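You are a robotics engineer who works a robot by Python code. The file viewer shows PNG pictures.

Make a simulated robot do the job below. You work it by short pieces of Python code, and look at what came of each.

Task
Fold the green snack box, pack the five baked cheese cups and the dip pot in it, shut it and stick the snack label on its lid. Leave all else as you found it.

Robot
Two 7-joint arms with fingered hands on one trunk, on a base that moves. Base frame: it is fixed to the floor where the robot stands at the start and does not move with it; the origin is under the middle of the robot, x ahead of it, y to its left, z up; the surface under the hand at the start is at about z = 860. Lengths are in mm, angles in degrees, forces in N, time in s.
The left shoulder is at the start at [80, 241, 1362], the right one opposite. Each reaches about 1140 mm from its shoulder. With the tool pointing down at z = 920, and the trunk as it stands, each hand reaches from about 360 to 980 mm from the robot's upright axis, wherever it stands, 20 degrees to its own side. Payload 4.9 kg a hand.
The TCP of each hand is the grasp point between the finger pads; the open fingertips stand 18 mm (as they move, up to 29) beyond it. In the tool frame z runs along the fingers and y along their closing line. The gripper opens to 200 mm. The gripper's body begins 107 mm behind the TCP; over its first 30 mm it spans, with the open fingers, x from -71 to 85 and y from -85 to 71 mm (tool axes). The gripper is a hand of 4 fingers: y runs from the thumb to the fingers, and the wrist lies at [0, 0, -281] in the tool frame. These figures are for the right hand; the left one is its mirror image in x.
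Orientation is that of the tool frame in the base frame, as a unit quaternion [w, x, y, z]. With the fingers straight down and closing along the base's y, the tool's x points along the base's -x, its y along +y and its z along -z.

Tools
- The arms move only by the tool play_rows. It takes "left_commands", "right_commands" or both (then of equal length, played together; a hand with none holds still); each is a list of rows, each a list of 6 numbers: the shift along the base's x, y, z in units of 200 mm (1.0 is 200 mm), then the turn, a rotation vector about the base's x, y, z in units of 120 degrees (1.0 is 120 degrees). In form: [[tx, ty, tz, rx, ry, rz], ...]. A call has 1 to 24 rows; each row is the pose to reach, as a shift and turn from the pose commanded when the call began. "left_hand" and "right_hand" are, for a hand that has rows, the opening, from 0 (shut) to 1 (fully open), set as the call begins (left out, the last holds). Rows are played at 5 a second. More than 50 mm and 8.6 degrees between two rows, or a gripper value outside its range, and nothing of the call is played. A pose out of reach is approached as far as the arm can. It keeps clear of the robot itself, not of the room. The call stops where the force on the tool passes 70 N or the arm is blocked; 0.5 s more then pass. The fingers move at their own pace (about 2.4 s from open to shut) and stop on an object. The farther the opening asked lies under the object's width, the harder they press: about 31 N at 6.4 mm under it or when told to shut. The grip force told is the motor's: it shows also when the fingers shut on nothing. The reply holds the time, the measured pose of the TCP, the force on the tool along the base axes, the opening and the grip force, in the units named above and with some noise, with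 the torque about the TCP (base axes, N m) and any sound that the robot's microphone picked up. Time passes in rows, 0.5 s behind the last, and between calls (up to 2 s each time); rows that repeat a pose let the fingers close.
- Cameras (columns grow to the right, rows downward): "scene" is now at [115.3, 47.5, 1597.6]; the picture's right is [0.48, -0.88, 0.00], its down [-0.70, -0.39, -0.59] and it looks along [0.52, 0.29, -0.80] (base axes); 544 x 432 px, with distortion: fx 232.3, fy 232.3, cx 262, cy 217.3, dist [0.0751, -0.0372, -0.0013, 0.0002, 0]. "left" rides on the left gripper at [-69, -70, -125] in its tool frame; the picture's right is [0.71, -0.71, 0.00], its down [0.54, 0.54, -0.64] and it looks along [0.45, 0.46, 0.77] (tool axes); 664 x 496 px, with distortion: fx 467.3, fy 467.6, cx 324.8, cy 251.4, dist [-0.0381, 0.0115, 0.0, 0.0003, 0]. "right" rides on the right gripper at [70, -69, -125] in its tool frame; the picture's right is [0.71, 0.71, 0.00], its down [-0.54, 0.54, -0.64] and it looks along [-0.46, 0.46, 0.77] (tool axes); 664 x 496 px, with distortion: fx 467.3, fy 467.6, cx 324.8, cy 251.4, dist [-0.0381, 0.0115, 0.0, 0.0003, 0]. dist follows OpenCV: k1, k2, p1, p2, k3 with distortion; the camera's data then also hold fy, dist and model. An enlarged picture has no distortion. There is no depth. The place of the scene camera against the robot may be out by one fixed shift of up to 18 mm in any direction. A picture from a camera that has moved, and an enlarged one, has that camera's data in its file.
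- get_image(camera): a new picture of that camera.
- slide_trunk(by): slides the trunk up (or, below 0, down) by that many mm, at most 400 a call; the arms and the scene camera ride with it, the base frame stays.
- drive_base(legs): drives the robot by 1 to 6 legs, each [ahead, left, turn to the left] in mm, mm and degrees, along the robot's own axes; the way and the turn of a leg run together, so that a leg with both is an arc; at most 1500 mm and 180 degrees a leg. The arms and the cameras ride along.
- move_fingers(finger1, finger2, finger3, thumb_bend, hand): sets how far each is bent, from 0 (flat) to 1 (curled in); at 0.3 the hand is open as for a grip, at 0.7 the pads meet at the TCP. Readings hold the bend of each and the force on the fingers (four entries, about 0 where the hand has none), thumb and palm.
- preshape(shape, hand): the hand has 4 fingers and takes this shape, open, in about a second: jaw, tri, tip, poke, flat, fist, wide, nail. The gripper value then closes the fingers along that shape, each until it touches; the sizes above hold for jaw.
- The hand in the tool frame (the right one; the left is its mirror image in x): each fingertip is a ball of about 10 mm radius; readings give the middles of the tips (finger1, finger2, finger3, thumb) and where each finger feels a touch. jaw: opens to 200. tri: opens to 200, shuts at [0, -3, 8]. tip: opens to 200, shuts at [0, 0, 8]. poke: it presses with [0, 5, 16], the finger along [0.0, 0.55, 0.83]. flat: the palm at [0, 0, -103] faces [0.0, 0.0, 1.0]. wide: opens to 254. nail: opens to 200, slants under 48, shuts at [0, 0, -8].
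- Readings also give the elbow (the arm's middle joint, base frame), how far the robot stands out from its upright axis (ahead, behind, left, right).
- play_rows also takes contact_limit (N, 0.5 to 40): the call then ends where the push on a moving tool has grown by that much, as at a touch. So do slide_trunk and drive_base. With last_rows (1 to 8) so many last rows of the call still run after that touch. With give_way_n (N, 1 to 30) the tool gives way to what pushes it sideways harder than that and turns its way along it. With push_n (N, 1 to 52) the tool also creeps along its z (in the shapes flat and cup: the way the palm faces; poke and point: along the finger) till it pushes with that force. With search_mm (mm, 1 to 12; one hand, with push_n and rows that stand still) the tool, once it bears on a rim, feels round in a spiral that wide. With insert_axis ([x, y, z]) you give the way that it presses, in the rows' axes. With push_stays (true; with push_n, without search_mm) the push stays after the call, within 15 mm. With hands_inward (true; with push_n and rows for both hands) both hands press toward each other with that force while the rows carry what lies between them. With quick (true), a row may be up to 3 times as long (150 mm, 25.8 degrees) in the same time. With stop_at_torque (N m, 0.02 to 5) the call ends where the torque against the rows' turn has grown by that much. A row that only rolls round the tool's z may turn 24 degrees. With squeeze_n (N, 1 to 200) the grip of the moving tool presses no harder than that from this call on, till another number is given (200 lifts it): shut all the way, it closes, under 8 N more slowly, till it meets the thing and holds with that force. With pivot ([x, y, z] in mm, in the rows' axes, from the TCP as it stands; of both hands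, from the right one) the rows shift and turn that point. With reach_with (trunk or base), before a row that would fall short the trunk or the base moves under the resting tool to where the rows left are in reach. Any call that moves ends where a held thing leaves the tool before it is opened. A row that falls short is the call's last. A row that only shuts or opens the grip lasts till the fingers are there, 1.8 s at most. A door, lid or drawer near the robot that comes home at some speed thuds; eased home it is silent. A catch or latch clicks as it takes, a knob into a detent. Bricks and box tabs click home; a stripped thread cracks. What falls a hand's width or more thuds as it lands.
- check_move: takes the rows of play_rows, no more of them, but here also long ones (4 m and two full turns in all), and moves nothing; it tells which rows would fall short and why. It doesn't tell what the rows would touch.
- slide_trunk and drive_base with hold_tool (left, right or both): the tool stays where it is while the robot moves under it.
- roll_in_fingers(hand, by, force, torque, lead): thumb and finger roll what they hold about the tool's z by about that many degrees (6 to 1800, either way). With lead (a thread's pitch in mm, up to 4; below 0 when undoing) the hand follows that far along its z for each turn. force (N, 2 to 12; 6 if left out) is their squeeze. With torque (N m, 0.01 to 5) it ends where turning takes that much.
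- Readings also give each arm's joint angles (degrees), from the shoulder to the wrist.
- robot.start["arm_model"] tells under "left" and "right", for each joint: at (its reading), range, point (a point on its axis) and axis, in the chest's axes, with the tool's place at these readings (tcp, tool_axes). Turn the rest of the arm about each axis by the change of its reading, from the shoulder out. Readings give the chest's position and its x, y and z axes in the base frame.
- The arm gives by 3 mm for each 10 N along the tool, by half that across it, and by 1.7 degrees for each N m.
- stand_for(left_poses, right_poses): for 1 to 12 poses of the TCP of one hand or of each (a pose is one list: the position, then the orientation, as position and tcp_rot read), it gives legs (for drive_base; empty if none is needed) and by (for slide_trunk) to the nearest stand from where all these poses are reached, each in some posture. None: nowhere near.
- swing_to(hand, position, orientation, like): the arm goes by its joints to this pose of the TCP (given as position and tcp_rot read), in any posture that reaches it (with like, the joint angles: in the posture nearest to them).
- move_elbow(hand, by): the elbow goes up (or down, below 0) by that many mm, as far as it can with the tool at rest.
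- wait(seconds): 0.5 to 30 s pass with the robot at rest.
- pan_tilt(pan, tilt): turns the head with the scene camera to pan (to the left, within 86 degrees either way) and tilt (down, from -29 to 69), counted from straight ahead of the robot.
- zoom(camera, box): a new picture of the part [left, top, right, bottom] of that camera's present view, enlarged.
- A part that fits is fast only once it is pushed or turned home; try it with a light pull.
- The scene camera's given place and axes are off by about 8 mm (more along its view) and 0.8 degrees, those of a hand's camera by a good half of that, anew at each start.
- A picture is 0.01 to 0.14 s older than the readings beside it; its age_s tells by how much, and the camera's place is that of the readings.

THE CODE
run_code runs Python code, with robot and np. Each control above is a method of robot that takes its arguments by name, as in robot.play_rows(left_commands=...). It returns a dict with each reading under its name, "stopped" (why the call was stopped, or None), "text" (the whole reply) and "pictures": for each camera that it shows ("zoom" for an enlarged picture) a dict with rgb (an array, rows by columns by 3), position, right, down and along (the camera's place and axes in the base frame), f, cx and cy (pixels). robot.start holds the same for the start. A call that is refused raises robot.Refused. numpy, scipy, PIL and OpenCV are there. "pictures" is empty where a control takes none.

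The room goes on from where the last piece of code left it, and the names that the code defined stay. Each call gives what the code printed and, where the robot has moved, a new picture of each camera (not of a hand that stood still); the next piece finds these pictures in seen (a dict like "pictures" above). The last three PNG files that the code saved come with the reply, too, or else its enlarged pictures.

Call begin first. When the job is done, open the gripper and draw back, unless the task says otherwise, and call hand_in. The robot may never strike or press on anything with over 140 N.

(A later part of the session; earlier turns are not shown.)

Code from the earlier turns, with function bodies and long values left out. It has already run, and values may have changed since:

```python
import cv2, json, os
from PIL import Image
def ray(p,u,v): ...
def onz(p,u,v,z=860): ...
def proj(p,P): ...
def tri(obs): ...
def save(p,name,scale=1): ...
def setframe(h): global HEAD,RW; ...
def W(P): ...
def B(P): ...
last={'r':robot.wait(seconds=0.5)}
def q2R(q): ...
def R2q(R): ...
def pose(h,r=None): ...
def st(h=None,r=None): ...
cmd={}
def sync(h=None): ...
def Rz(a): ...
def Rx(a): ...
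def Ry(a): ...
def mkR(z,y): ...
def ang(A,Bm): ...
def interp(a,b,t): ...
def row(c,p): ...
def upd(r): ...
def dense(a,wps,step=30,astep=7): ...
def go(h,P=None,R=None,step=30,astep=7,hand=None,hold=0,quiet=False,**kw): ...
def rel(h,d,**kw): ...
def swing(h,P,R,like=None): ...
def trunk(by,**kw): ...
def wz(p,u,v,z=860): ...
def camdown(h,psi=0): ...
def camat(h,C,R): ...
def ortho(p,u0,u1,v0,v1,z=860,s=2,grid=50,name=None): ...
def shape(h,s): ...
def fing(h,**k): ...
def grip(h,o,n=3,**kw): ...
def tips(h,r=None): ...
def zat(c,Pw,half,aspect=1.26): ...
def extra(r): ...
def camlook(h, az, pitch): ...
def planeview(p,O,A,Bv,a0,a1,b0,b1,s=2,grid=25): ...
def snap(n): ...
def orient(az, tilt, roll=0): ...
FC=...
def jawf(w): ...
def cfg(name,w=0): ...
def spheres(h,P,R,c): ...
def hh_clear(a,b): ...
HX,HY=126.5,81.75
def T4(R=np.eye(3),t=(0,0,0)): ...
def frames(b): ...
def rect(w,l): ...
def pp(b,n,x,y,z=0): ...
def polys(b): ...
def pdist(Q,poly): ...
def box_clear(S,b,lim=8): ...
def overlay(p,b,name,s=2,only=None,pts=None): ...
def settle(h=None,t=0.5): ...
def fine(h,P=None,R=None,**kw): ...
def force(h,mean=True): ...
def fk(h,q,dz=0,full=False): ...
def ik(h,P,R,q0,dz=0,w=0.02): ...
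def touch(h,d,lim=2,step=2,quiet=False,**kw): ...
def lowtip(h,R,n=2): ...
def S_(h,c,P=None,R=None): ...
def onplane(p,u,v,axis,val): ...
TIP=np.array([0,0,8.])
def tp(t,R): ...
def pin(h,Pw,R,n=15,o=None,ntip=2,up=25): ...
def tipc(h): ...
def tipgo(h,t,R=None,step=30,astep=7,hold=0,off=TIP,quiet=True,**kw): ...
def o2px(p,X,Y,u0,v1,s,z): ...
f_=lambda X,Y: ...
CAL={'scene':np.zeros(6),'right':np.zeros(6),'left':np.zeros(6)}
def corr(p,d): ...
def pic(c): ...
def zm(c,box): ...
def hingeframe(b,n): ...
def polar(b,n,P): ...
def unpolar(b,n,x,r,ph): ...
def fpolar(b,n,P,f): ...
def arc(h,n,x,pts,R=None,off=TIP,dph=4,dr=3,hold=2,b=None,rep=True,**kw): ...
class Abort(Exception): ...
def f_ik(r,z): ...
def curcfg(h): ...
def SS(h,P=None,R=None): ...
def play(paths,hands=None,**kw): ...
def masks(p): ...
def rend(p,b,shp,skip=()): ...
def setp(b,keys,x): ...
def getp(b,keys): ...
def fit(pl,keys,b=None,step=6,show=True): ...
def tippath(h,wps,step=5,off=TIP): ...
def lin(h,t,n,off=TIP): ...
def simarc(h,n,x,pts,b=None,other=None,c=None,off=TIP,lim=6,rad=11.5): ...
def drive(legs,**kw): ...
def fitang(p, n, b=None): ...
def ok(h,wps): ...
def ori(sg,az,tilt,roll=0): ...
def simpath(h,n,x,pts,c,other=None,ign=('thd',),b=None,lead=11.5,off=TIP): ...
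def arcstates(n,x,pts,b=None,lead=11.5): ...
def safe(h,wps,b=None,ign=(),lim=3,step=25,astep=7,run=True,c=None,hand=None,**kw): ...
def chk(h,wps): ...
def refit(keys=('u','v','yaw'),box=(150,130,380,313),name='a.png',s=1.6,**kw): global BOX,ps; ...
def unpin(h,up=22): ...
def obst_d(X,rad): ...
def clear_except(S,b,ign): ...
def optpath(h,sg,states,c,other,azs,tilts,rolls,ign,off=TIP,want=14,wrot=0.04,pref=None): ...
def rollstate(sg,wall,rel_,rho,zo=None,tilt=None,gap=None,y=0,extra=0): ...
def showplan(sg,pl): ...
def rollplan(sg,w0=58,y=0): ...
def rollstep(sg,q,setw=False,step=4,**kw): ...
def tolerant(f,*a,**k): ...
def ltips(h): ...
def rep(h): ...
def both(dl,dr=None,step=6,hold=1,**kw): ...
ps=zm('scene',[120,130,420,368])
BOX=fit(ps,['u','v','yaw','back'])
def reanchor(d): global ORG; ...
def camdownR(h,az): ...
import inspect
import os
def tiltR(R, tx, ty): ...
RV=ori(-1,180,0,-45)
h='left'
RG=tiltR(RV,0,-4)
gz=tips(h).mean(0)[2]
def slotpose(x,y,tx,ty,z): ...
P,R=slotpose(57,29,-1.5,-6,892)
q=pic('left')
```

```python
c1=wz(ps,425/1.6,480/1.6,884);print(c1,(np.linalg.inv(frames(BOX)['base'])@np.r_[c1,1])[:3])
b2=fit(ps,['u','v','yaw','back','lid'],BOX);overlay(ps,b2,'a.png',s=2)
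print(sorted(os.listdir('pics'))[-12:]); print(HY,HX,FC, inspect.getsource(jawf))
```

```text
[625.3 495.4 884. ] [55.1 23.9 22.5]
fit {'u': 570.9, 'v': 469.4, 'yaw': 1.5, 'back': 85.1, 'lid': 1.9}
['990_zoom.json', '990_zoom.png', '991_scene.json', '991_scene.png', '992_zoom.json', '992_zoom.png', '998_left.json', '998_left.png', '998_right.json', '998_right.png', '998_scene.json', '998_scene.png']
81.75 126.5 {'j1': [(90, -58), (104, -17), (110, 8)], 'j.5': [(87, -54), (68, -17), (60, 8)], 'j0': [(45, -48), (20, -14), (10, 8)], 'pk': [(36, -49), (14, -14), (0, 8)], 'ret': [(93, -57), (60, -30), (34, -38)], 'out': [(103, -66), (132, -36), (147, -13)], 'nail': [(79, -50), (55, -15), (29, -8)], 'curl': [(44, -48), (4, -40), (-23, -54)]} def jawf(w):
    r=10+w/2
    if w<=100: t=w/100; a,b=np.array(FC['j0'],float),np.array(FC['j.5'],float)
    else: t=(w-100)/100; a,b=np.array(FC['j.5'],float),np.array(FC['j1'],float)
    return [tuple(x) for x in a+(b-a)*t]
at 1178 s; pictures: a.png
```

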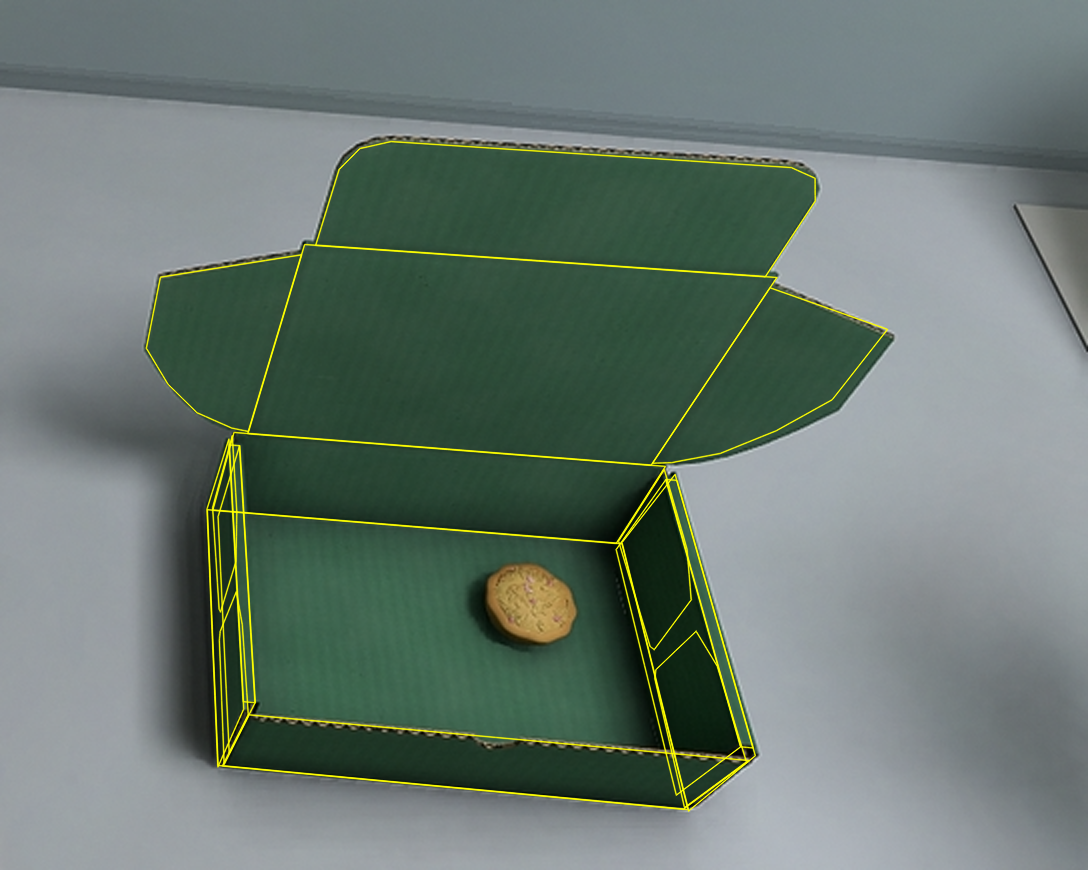

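```python
for w in (0,20,44,56,65,100): print(w,np.round(f_ik(10+w/2,8),1).tolist(),np.round(jawf(w),1).tolist())
q=pic('left');S=SS('left')
im=cv2.resize(np.ascontiguousarray(q['rgb']),None,fx=1.5,fy=1.5)
P_,R_=pose('left');S=spheres('left',P_,R_,curcfg('left'))
for X,rad,n in zip(*S):
    d=(B(X)-q['position'])@q['along']
    if d>30 and n[:2] in('f1','f2','f3','th'):
        uv=proj(q,B(X))[0]*1.5;cv2.circle(im,(int(uv[0]),int(uv[1])),int(rad/d*q['f']*1.5),(255,255,0),1)
Image.fromarray(im).save('a.png')
z=zat('scene',P_+[0,0,70],32)
im=cv2.resize(np.ascontiguousarray(z['rgb']),None,fx=2,fy=2)
for X,rad,n in zip(*S):
    d=(B(X)-z['position'])@z['along']
    uv=proj(z,B(X))[0]*2;cv2.circle(im,(int(uv[0]),int(uv[1])),int(rad/d*z['f']*2),(255,255,0),1)
Image.fromarray(im).save('b.png')
```

```text
0 [[39.9, -49.8], [19.9, -13.8], [10.0, 8.0]] [[45.0, -48.0], [20.0, -14.0], [10.0, 8.0]]
20 [[53.6, -47.2], [29.4, -14.1], [20.0, 8.0]] [[53.4, -49.2], [29.6, -14.6], [20.0, 8.0]]
44 [[65.0, -47.4], [40.7, -14.4], [32.0, 8.0]] [[63.5, -50.6], [41.1, -15.3], [32.0, 8.0]]
56 [[69.8, -48.2], [46.4, -14.5], [38.0, 8.0]] [[68.5, -51.4], [46.9, -15.7], [38.0, 8.0]]
65 [[73.1, -48.9], [50.7, -14.6], [42.5, 8.0]] [[72.3, -51.9], [51.2, -16.0], [42.5, 8.0]]
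100 [[83.3, -52.6], [67.3, -14.9], [60.0, 8.0]] [[87.0, -54.0], [68.0, -17.0], [60.0, 8.0]]
at 1178 s; pictures: a.png, b.png
```

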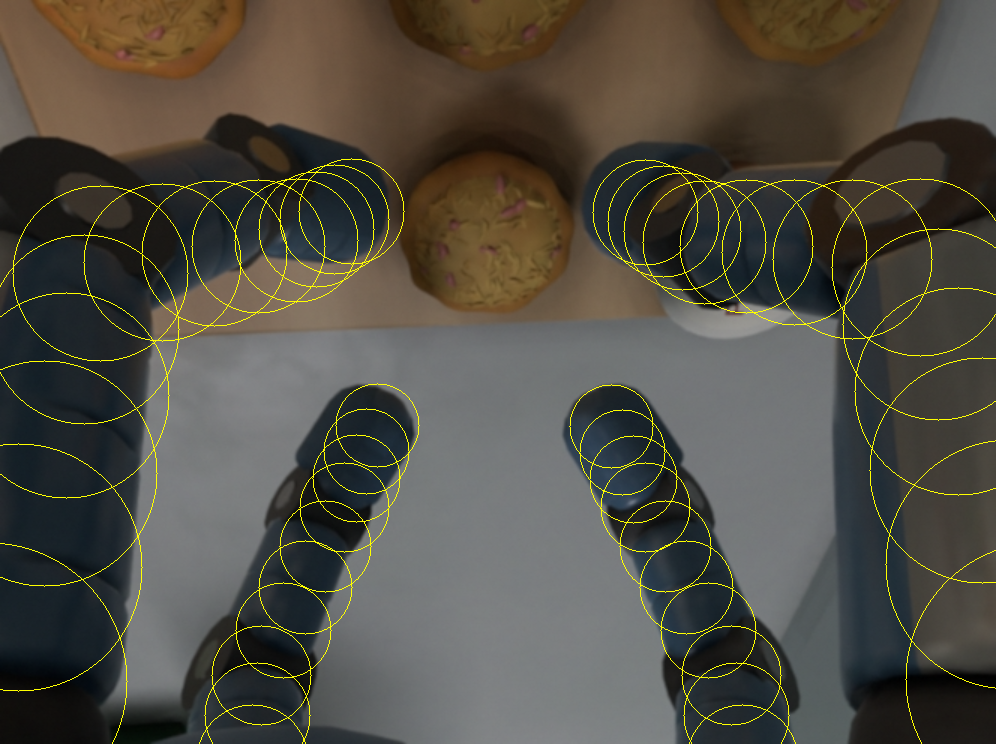

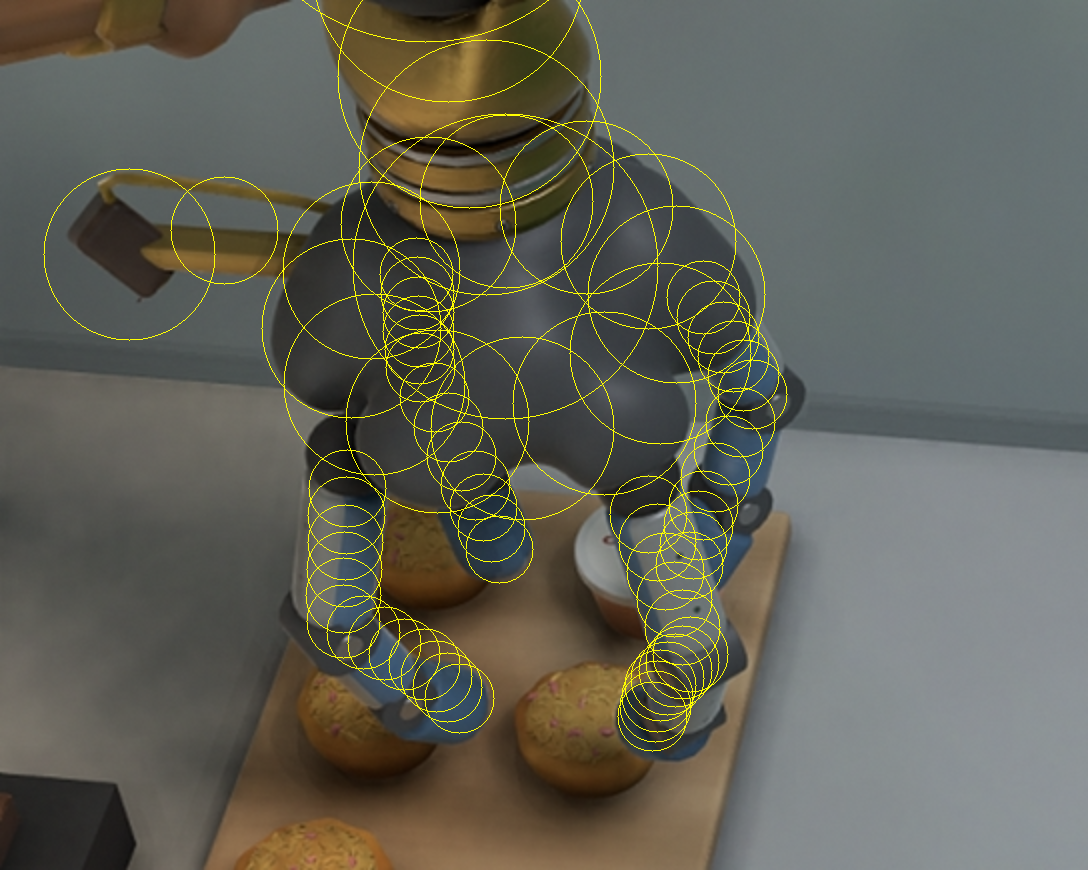

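```python
_spheres0=spheres
FATR=np.tile(np.array([14,14,14,14,15,19, 15,13,14,16.5, 13.5,12.5,11.]),4)
def spheres(h,P,R,c):
    X,r,N=_spheres0(h,P,R,c);r=r.copy();r[:52]=FATR;return X,r,N
BOX=b2
def loc(P): return (np.linalg.inv(frames(BOX)['base'])@np.r_[P,1])[:3]
def slotpose(x,y,tx,ty,z):
    R=Rz(BOX['yaw'])@tiltR(RV,tx,ty); t=pp(BOX,'base',x,y,0); t[2]=z; return t-R@TIP,R
def pick(u,v,z=885.5,R=None,w=0.33,sq=4):
    R=RV if R is None else R
    go(h,np.array([u,v,915.])-R@TIP,R,hand=w,step=15,hold=1,quiet=True);fine(h,quiet=True)
    s=touch(h,[0,0,z-915.],lim=2.5,step=3,quiet=True);fine(h,np.array([u,v,z])-R@TIP,R,quiet=True)
    print('at',tips(h).mean(0),s)
    grip(h,0.0,n=10,squeeze_n=sq);settle();print('w',last['r']['left_grip_width'],last['r']['left_finger forces'],tips(h).mean(0))
    go(h,cmd[h][0]+[0,0,30],step=6,quiet=True);go(h,[u,v-4,1000],step=20,quiet=True);print('w',last['r']['left_grip_width'],last['r']['left_finger forces'])
def carry(x,y,tx=0,ty=0):
    P,R=slotpose(x,y,tx,ty,975)
    safe(h,[([250,480,1000],RV),([470,465,1000],None),(P,R)],step=25);fine(h,quiet=True)
pick(95.3,737.5)
carry(-38,6)
q=pic('left');overlay(q,BOX,'a.png',s=1.5)
```

```text
at [ 94.8 736.5 887.1] None
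w 41.8 [3.4, 4.5, 3.5, 0.0, 4.3, 0.0] [ 95.4 736.5 887.2]
w 41.8 [3.0, 4.0, 3.9, 0.1, 4.5, 0.1]
at 1196 s; pictures: scene, left, a.png
```

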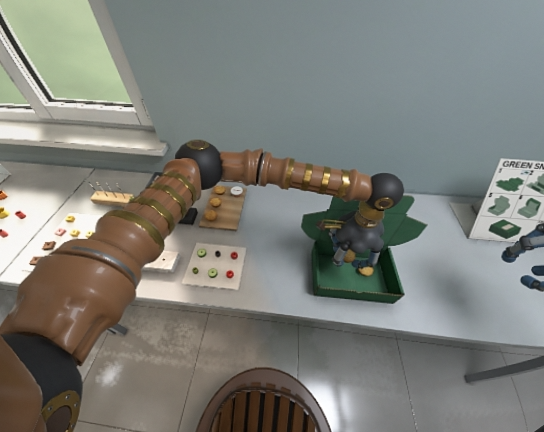

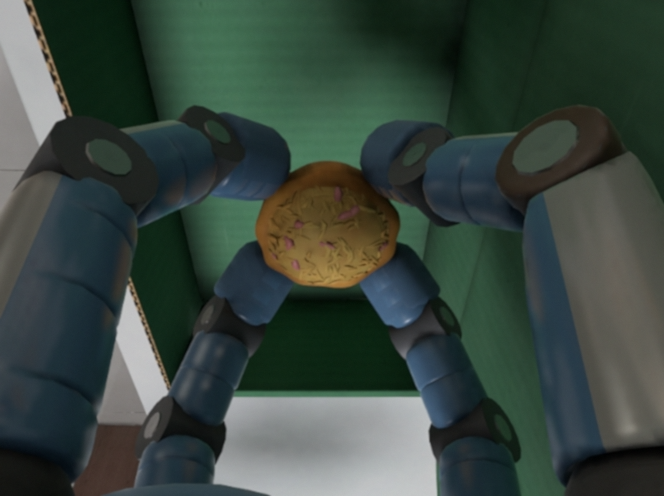

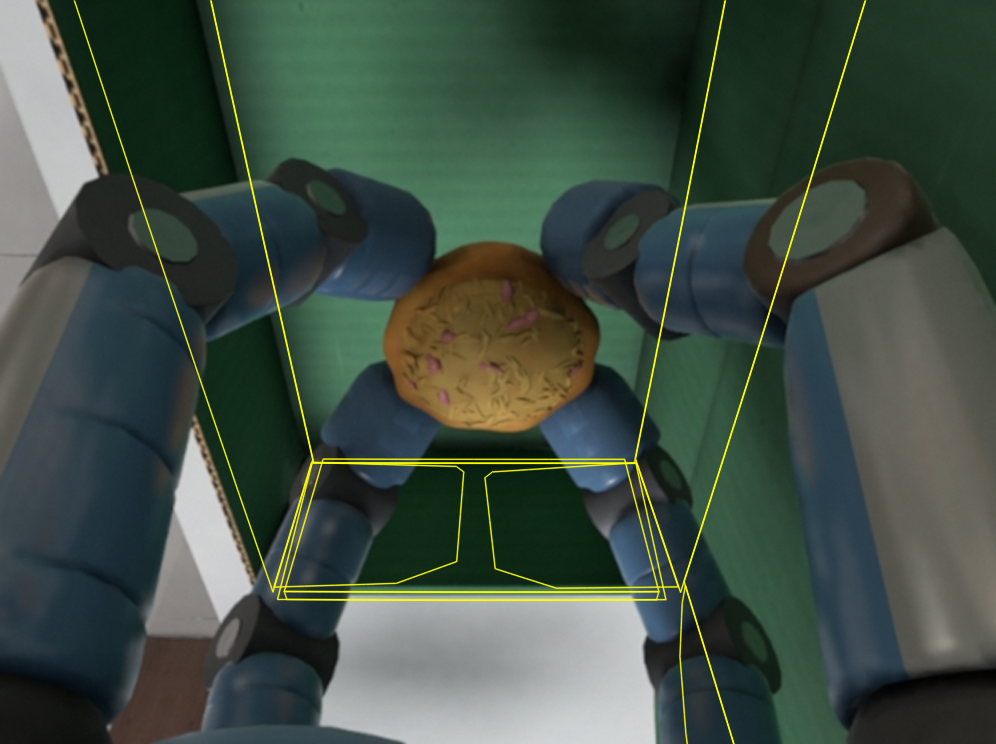

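```python
for name,pts,z in [('front top',[(45,0),(103,172),(195,420),(256,590)],938.5),('front base',[(197,0),(243,172),(297,430)],863),('back base',[(700,0),(672,170),(645,340)],863),('right top inner',[(370,586),(620,586)],941),('right top outer',[(370,597),(620,597)],941),('back top',[(822,30),(790,150)],939)]:
    print(name,[loc(wz(q,a/1.5,b/1.5,z))[:2].round(1).tolist() for a,b in pts])
print([loc(pp(BOX,'front',0,76.5,0)),loc(pp(BOX,'back',0,78,1.5))])
```

```text
front top [[-102.2, -90.7], [-62.4, -91.4], [24.1, -90.5], [123.1, -91.1]]
front base [[-86.6, -85.4], [-29.2, -83.0], [102.2, -85.4]]
back base [[-86.8, 73.5], [-30.2, 74.1], [47.5, 75.5]]
right top inner [[115.9, -41.6], [116.0, 61.8]]
right top outer [[124.0, -42.5], [124.1, 62.9]]
back top [[-96.3, 80.9], [-68.6, 81.3]]
[array([  0. , -84.4,  76.5]), array([-0. , 86.9, 77.8])]
at 1196 s; pictures: none, as the robot has not moved
```

```python
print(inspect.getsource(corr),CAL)
_corr0=corr
SOFF=np.array([-2.,-6.,0.])
def corr(p,c):
    o=_corr0(p,c)
    if c is CAL['scene']: o=dict(o);o['position']=np.array(o['position'])+RW@SOFF
    return o
BOX['c']=BOX['c']+SOFF[:2]
def place(x,y,tx=0,ty=0,zt=877,w=0.27):
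    P,R=slotpose(x,y,tx,ty,892)
    print(box_clear(spheres(h,*slotpose(x,y,tx,ty,zt),cfg('jaw',w*200)),BOX,10))
    safe(h,[(P,R)],step=12,lim=0); fine(h,quiet=True)
    s=touch(h,[0,0,zt-892-2.5],lim=1.5,step=1.5,quiet=True);print(bool(s),loc(tips(h).mean(0)),tips(h).mean(0),force(h))
    grip(h,w,n=6); settle(); print(last['r']['left_finger forces'],last['r']['left_grip_width'],force(h))
    go(h,cmd[h][0]+[0,0,36],step=6,quiet=True)
place(-40,6)
q=pic('left');overlay(q,BOX,'a.png',s=1.5)
```

```text
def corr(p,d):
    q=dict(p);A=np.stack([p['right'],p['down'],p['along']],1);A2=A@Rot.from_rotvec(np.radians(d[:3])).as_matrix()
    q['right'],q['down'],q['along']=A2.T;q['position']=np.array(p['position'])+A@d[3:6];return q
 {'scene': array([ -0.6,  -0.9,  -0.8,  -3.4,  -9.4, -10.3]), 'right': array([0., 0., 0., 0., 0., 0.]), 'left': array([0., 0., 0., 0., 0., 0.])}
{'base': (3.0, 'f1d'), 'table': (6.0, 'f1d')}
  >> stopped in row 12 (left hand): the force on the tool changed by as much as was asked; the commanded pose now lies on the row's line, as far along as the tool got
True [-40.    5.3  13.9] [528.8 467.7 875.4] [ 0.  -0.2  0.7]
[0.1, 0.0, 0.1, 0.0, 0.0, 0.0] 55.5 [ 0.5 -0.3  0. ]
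at 1207 s; pictures: scene, left, a.png
```

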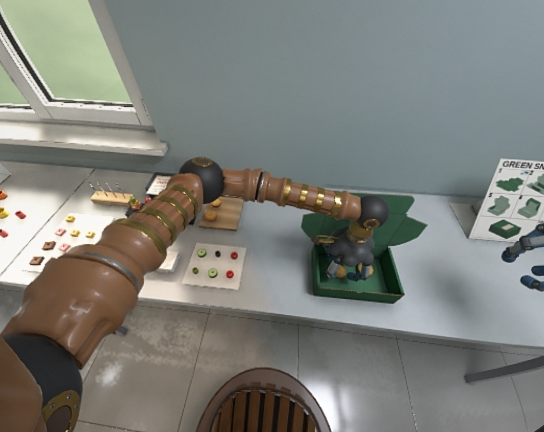

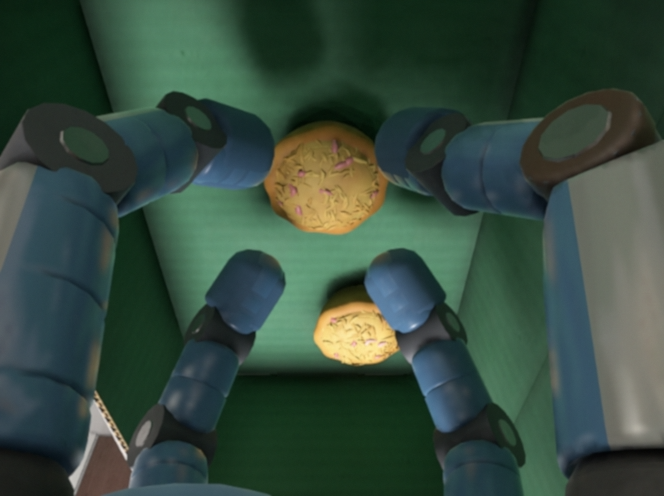

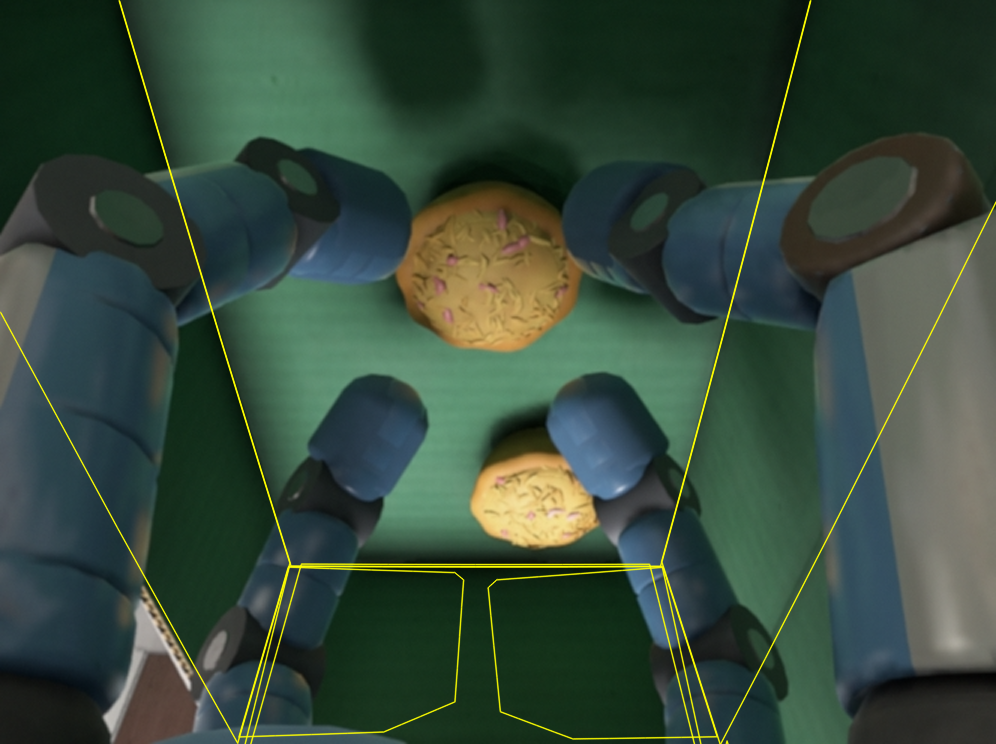

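```python
def pushplan(a,b,w=10,gap=5,D=41.3):
    a=np.array(a,float);b=np.array(b,float);d=(b-a)/np.linalg.norm(b-a)
    th=(np.degrees(np.arctan2(d[1],d[0]))+10)%90-10
    out=[]
    for pt in (a-d*(D+gap),b-d*D):
        best=[]
        for tx in range(-16,17,4):
            for ty in range(-16,17,4):
                R=Rz(BOX['yaw'])@tiltR(Rz(th)@RV,tx,ty);t=pp(BOX,'base',pt[0],pt[1],0)
                t[2]=863+13+15*np.sin(np.radians(np.hypot(tx,ty)))
                c=box_clear(spheres(h,t-R@TIP,R,[f_ik(10+w/2,8)]*4),BOX,30);c.pop('base',None);c.pop('table',None)
                cl=min([v[0] for v in c.values()]+[30]);best.append((min(cl,8)-0.1*np.hypot(tx,ty),cl,tx,ty,t-R@TIP,R))
        best.sort(key=lambda x:-x[0]);print(pt.round(1),best[0][1:4]);out.append(best[0][4:])
    return out
def push(a,b,w=10,**k):
    A,Bq=pushplan(a,b,w,**k)
    safe(h,[(A[0]+[0,0,40],A[1])],step=12,lim=1,c=[f_ik(10+w/2,8)]*4);fine(h,quiet=True)
    go(h,A[0],A[1],step=4,contact_limit=2.5,quiet=True);fine(h,*A,quiet=True)
    go(h,*Bq,step=3,astep=2,hold=1,quiet=True);print(force(h,False),loc(tips(h).mean(0)))
    d=A[0]-Bq[0];d[2]=0;d/=np.linalg.norm(d)
    go(h,cmd[h][0]+d*4,quiet=True);go(h,cmd[h][0]+[0,0,40],step=10,quiet=True)
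for px in [(488,268),(540,497)]: print(loc(wz(q,px[0]/1.5,px[1]/1.5,882)))
grip(h,0.05,n=6);print(last['r']['left_grip_width'])
push((-40,5.5),(-66,42))
q=pic('left');overlay(q,BOX,'b.png',s=1.5)
```

```text
[-38.1   5.7  20.5]
[55.3 24.1 20.5]
10.1
[-13.1 -32.2] (2.9, -4, 16)
[-42.    8.4] (10.9, 0, 0)
[-0.3 -0.  -1.1] [-43.4   7.6  13.2]
at 1221 s; pictures: scene, left, b.png
```

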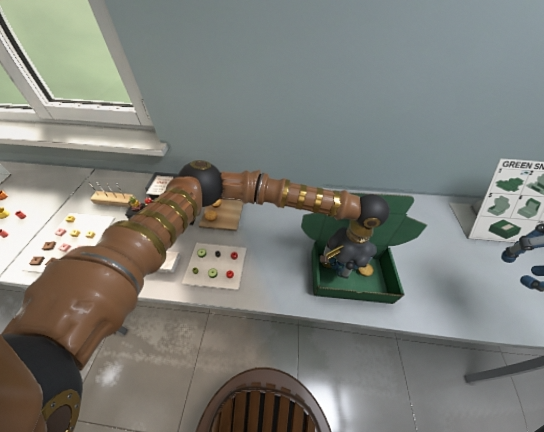

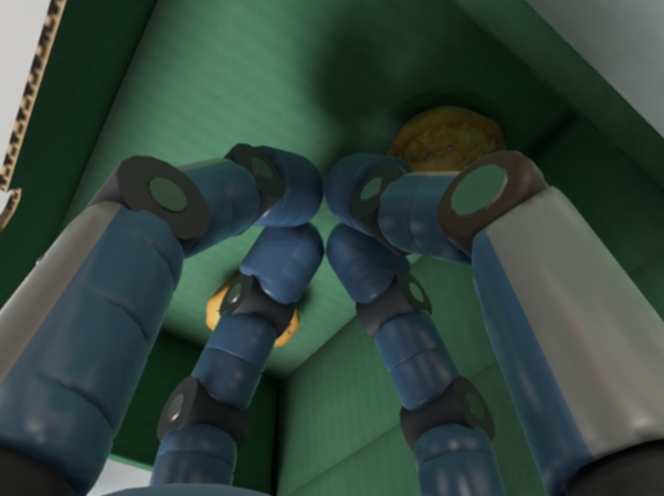

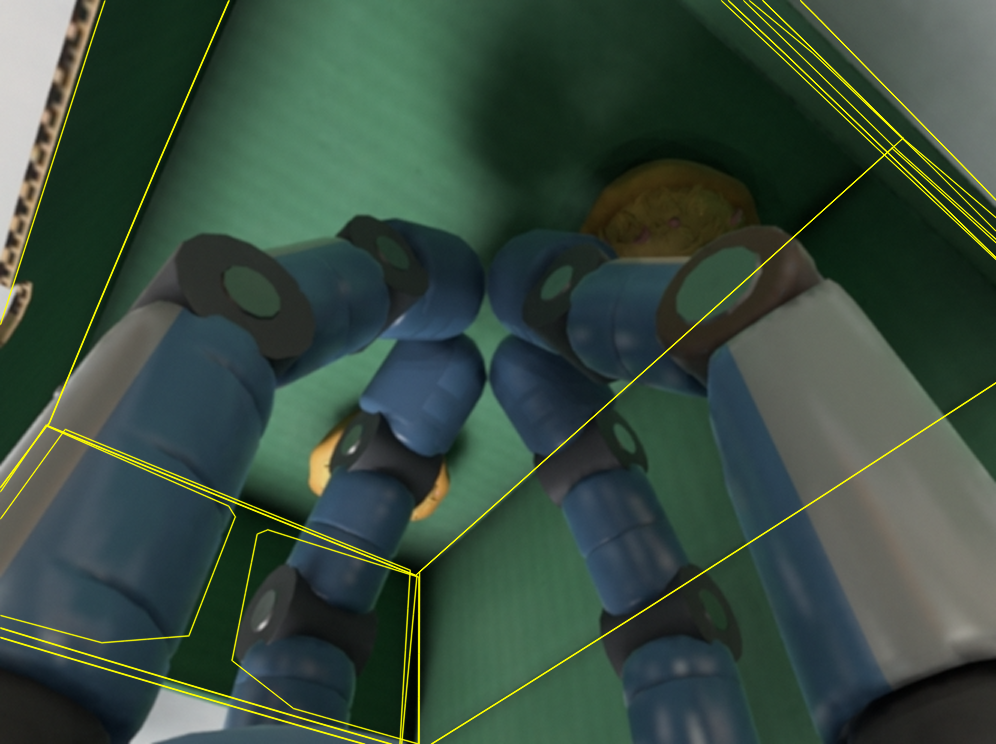

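```python
push((55.3,24),(67,43))
def out_to(u,v,R=None,w=0.33):
    R=RV if R is None else R
    safe(h,[(cmd[h][0]*[1,1,0]+[0,0,1000],None)],step=20,lim=0)
    safe(h,[([470,465,1000],RV),([250,480,1000],None),([max(u,60),v-10,1000],None),(np.array([u,v,940.])-R@TIP,R)],step=35,hand=w)
    fine(h,quiet=True)
out_to(23,659)
refit(box=(280,170,460,313))
q=pic('left');ortho(q,-60,100,610,760,z=891,s=4,grid=25,name='c.png')
```

```text
[ 31.  -15.4] (10.4, 0, 8)
[45.3  7.8] (8.3, 0, 0)
[-0.7  0.1  1. ] [45.   8.6 15.9]
fit {'u': 568.9, 'v': 464.2, 'yaw': 1.5}
at 1239 s; pictures: scene, left, a.png, c.png
```

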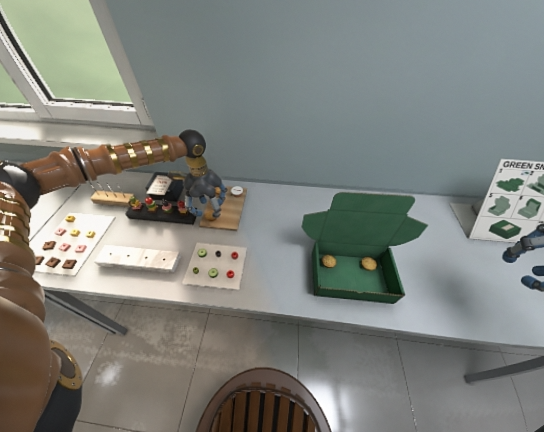

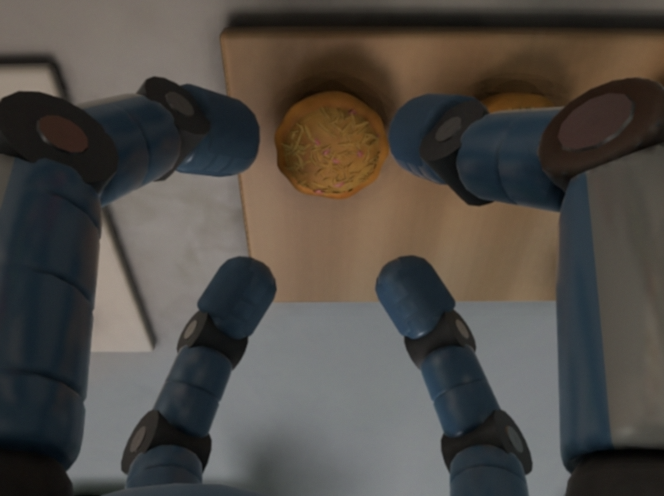

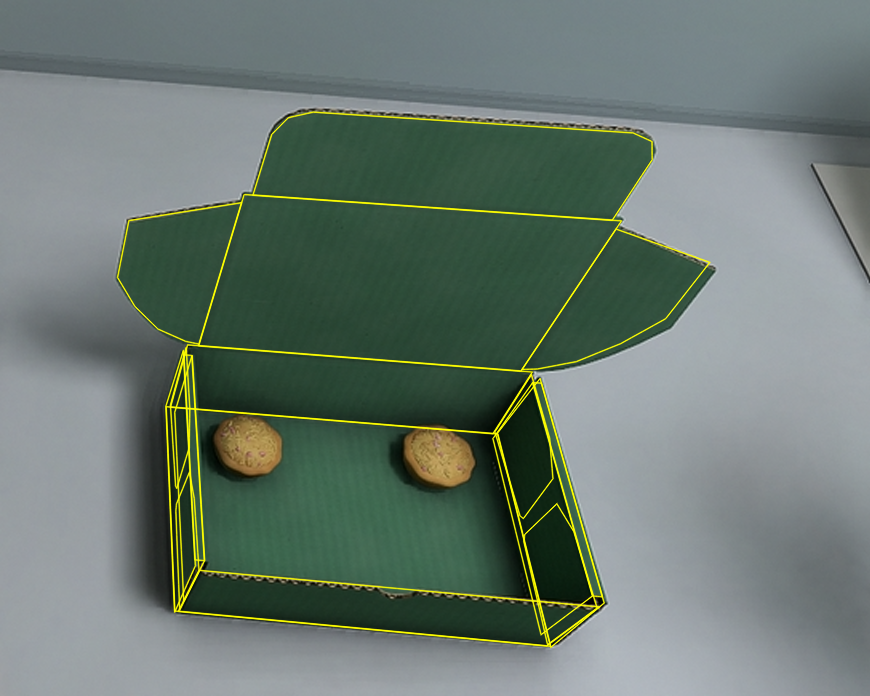

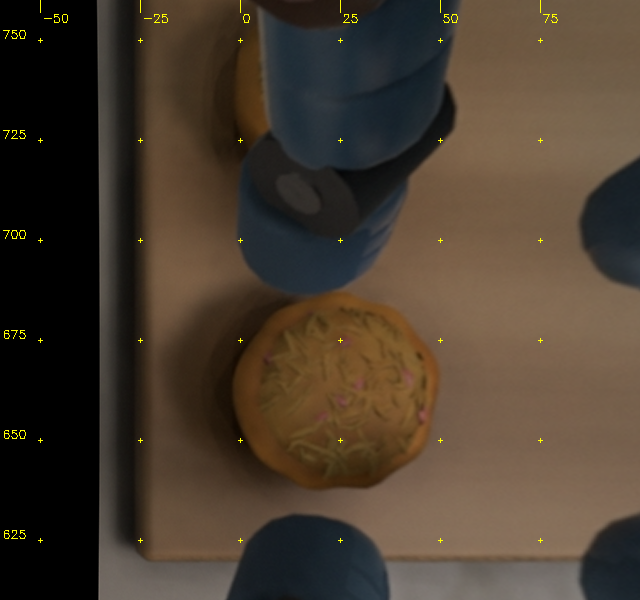

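```python
for px in [(248,446),(438,458)]: print(loc(wz(ps,px[0]/1.6,px[1]/1.6,882)))
z=zat('scene',[-60,690,900],32);save(z,'a.png',2)
ortho(z,-250,100,560,860,z=900,s=3,grid=25,name='b.png');pass
```

```text
[-70.2  40.5  20.5]
[68.4 43.8 20.5]
at 1239 s; pictures: a.png, b.png
```

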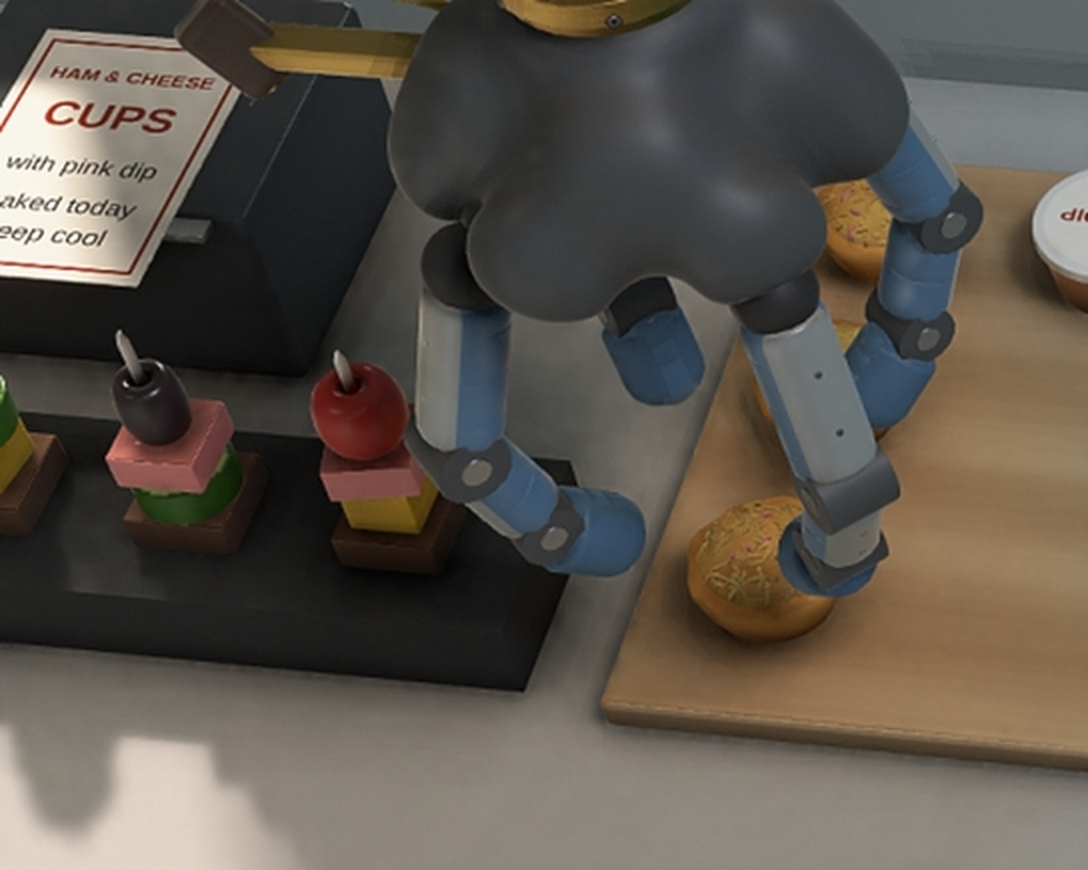

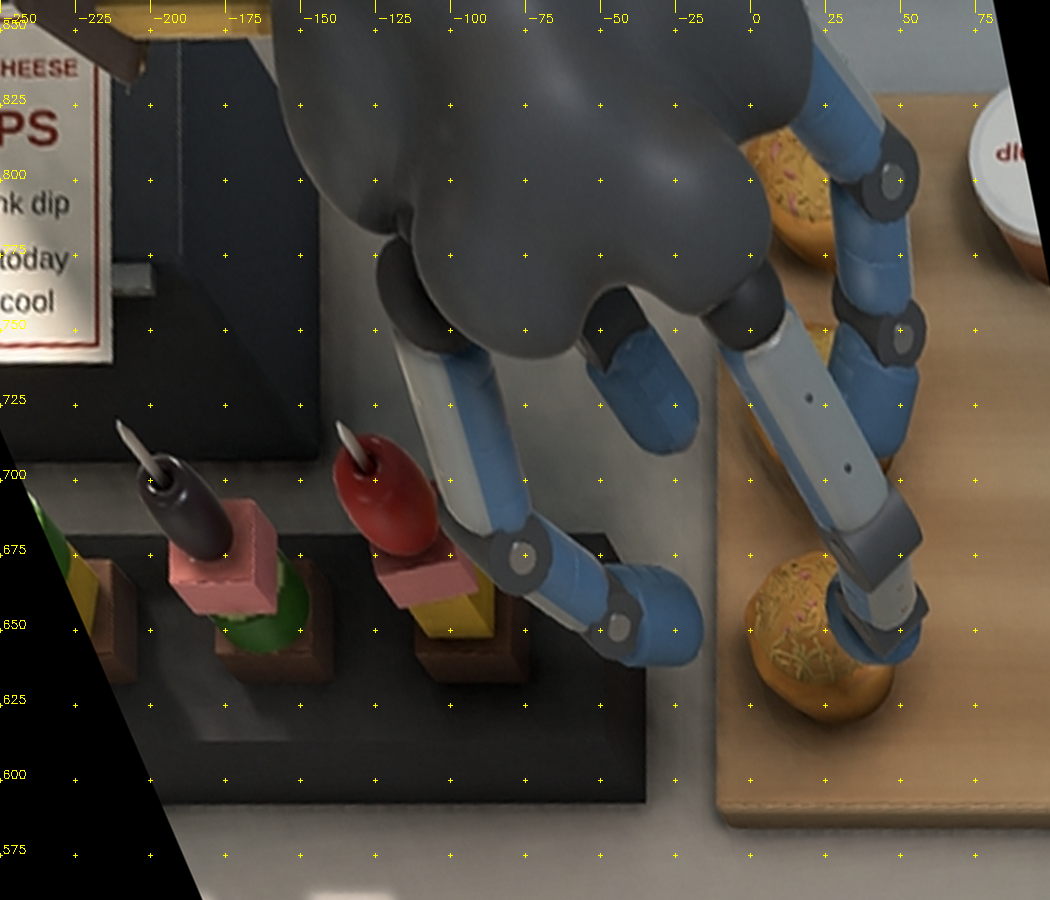

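```python
pick(23.5,662)
carry(-1,8,0,-2)
place(-1,10,0,-2)
grip(h,0.05,n=6)
push((-1,10),(-1,43))
out_to(23,738)
refit(box=(280,170,460,313))
q=pic('left');ortho(q,-60,140,680,870,z=891,s=4,grid=25,name='c.png')
```

```text
at [ 23.1 660.8 885.6] None
w 44.3 [4.0, 3.5, 4.1, 0.1, 3.5, 0.0] [ 22.9 661.  885.4]
w 44.0 [4.1, 3.5, 4.1, 0.0, 3.3, 0.0]
{'base': (2.1, 'f1d'), 'table': (5.1, 'f1d')}
False [ 0.5 10.2 15.5] [569.2 474.4 877. ] [ 0.2 -0.1 -0.1]
[0.1, 0.1, 0.0, 0.0, 0.1, 0.0] 51.2 [0.2 0.5 0.1]
[ -1.  -36.3] (6.9, 0, 16)
[-1.   1.7] (20.4, 0, 0)
[-0.4  0.1 -0.9] [ 0.8  1.2 14.9]
fit {'u': 568.5, 'v': 463.8, 'yaw': 1.3}
at 1289 s; pictures: scene, left, a.png, c.png
```

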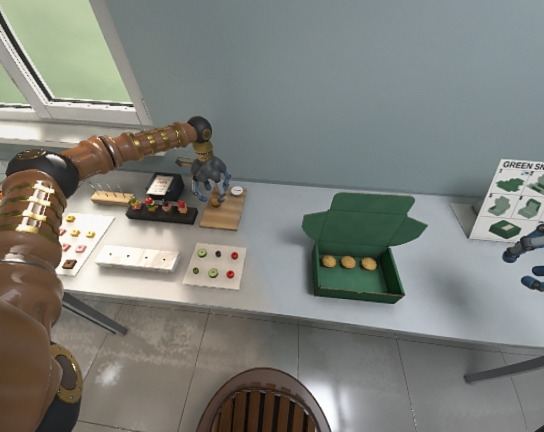

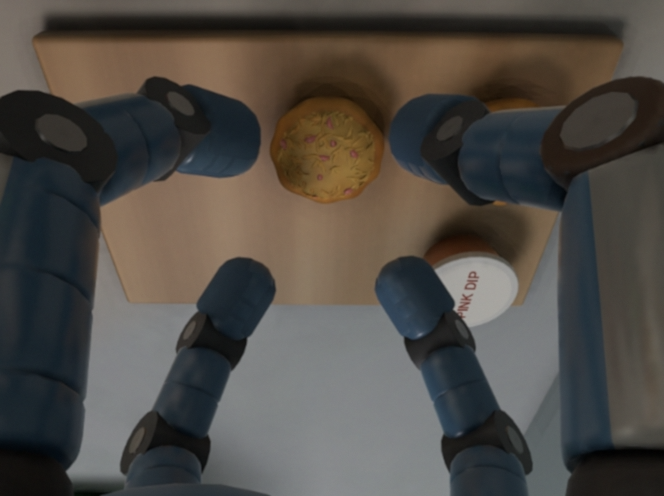

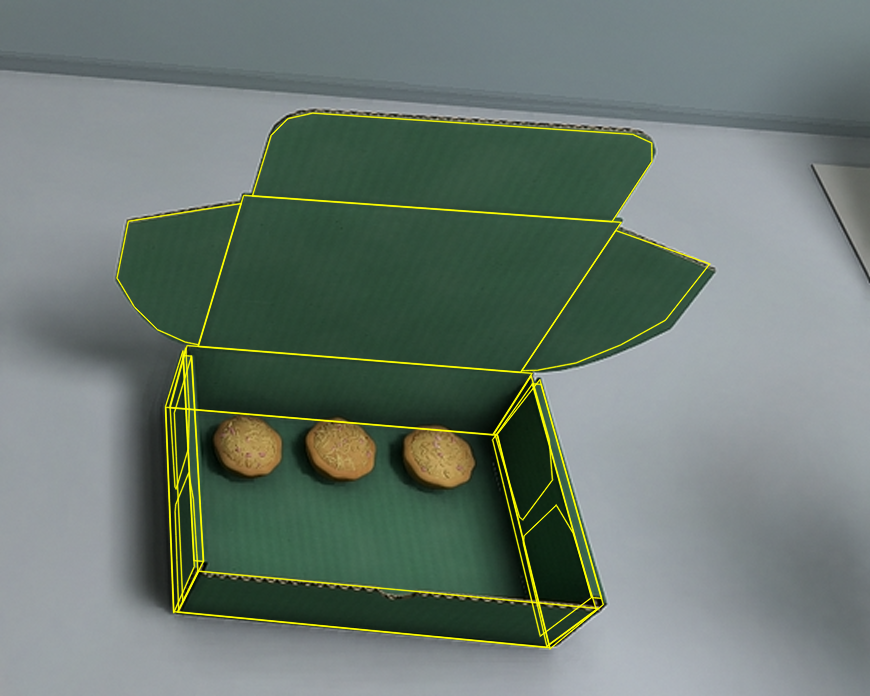

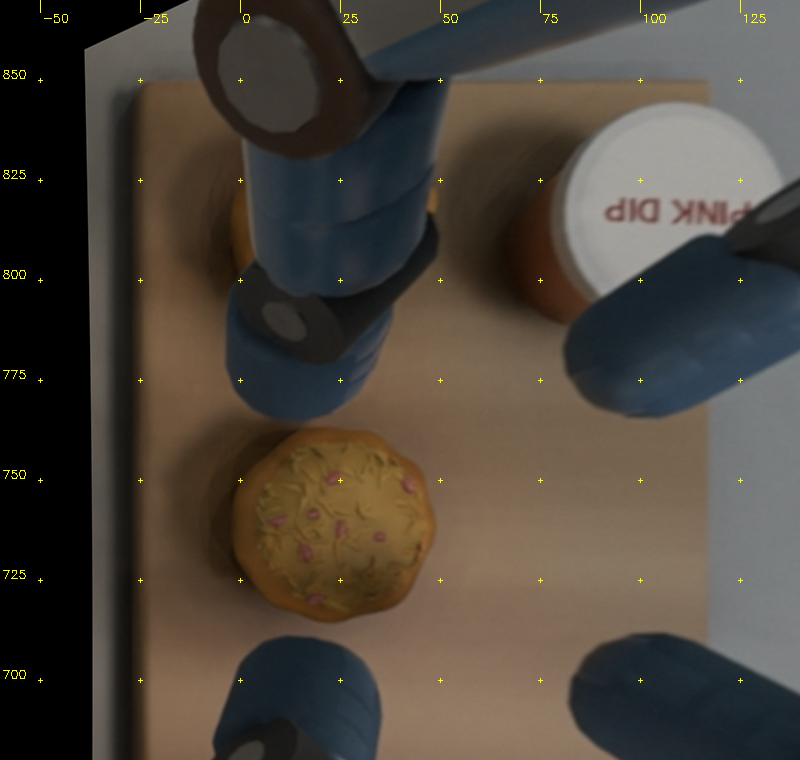

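```python
for px in [(248,446),(340,450),(438,458)]: print(loc(wz(ps,px[0]/1.6,px[1]/1.6,882)))
pick(23.5,739)
carry(0,-8,0,3)
place(0,-12,0,3,zt=876.5,w=0.265)
grip(h,0.05,n=6)
push((0,-12),(68,-21))
out_to(24,812)
refit(box=(280,170,460,313))
q=pic('left');ortho(q,-60,160,740,900,z=891,s=4,grid=25,name='c.png');qq=q
```

```text
[-69.8  41.2  20.5]
[-2.2 44.5 20.5]
[68.9 44.8 20.5]
at [ 23.4 739.4 885.3] None
w 46.6 [3.2, 3.1, 3.4, 0.0, 2.5, 0.1] [ 22.8 739.8 884.8]
w 45.6 [2.6, 2.4, 3.4, 0.0, 2.4, 0.0]
{'base': (1.1, 'f3d'), 'front': (7.4, 'f1p'), 'table': (4.1, 'f3d')}
  >> stopped in row 12 (left hand): the force on the tool changed by as much as was asked; the commanded pose now lies on the row's line, as far along as the tool got
True [ -1.5 -12.3  15. ] [567.3 451.5 876.5] [-0.3  0.2  0.1]
[0.0, 0.0, 0.1, 0.1, 0.0, 0.0] 52.5 [ 0.  0. -0.]
[-45.9  -5.9] (16.3, 0, 0)
[ 27.1 -15.6] (10.3, 0, 0)
[0.6 0.6 0.1] [ 28.4 -15.2  13. ]
fit {'u': 568.9, 'v': 463.8, 'yaw': 1.3}
at 1343 s; pictures: scene, left, a.png, c.png
```

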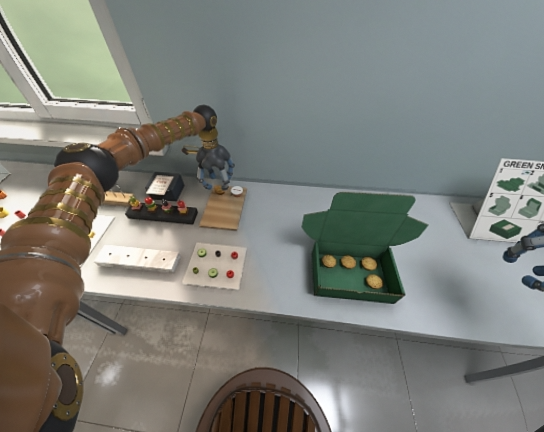

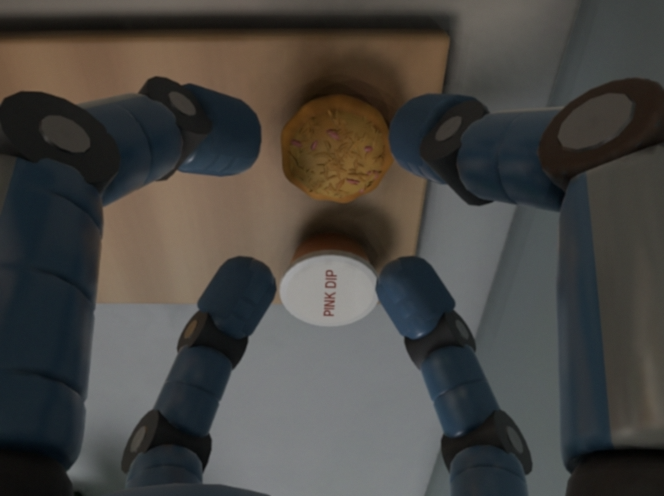

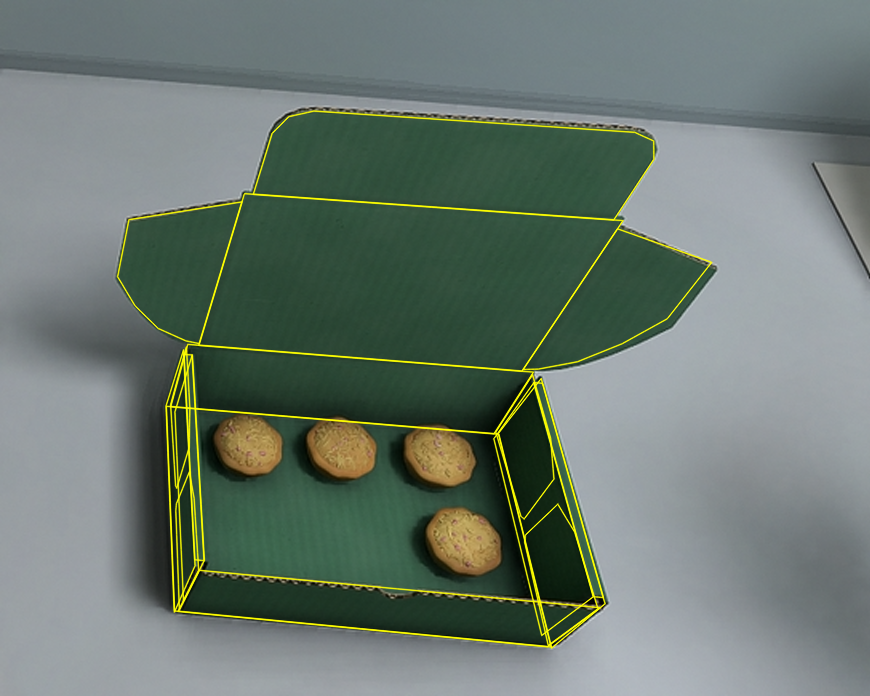

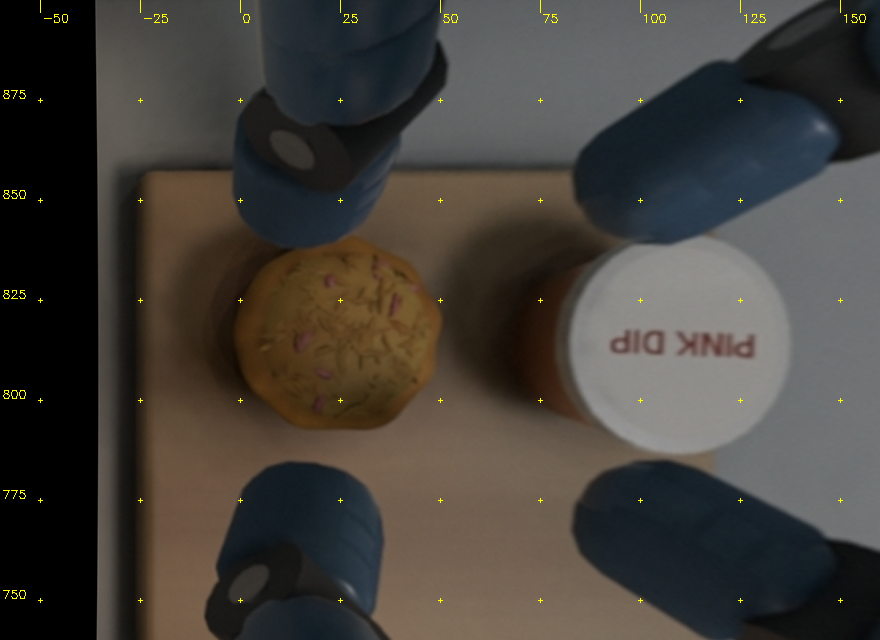

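```python
print(loc(wz(ps,463/1.6,541/1.6,882)))
RG2=tiltR(RV,0,3)
pick(24.3,816.3,z=886,R=RG2)
carry(-30,-10,0,5.5)
place(-30,-17,0,5.5,zt=877,w=0.265)
grip(h,0.05,n=6)
push((-30,-17),(-68,-21))
out_to(95,812,w=0.35)
refit(box=(280,170,460,313))
q=pic('left');ortho(q,20,170,750,880,z=906,s=5,grid=25,name='c.png')
```

```text
[ 73.4 -20.4  20.5]
at [ 24.7 814.8 885.6] None
w 43.8 [3.9, 3.4, 4.1, 0.1, 3.5, 0.0] [ 24.4 815.2 885.1]
w 44.4 [3.7, 3.4, 4.2, 0.0, 3.5, 0.1]
{'base': (0.5, 'f3d'), 'front': (5.3, 'f1p'), 'table': (3.5, 'f3d')}
  >> stopped in row 10 (left hand): the force on the tool changed by as much as was asked; the commanded pose now lies on the row's line, as far along as the tool got
True [-29.8 -16.2  16.9] [539.5 446.9 878.4] [-0.1  0.3 -0.1]
[0.0, 0.0, 0.3, 0.1, 0.2, 0.0] 50.7 [ 0.  -0.8  0.3]
[ 16.  -12.2] (14.4, 0, 0)
[-26.9 -16.7] (9.9, 0, 0)
[-0.3  0.1  0.4] [-27.7 -14.8  14.9]
fit {'u': 568.9, 'v': 463.8, 'yaw': 1.6}
at 1395 s; pictures: scene, left, a.png, c.png
```

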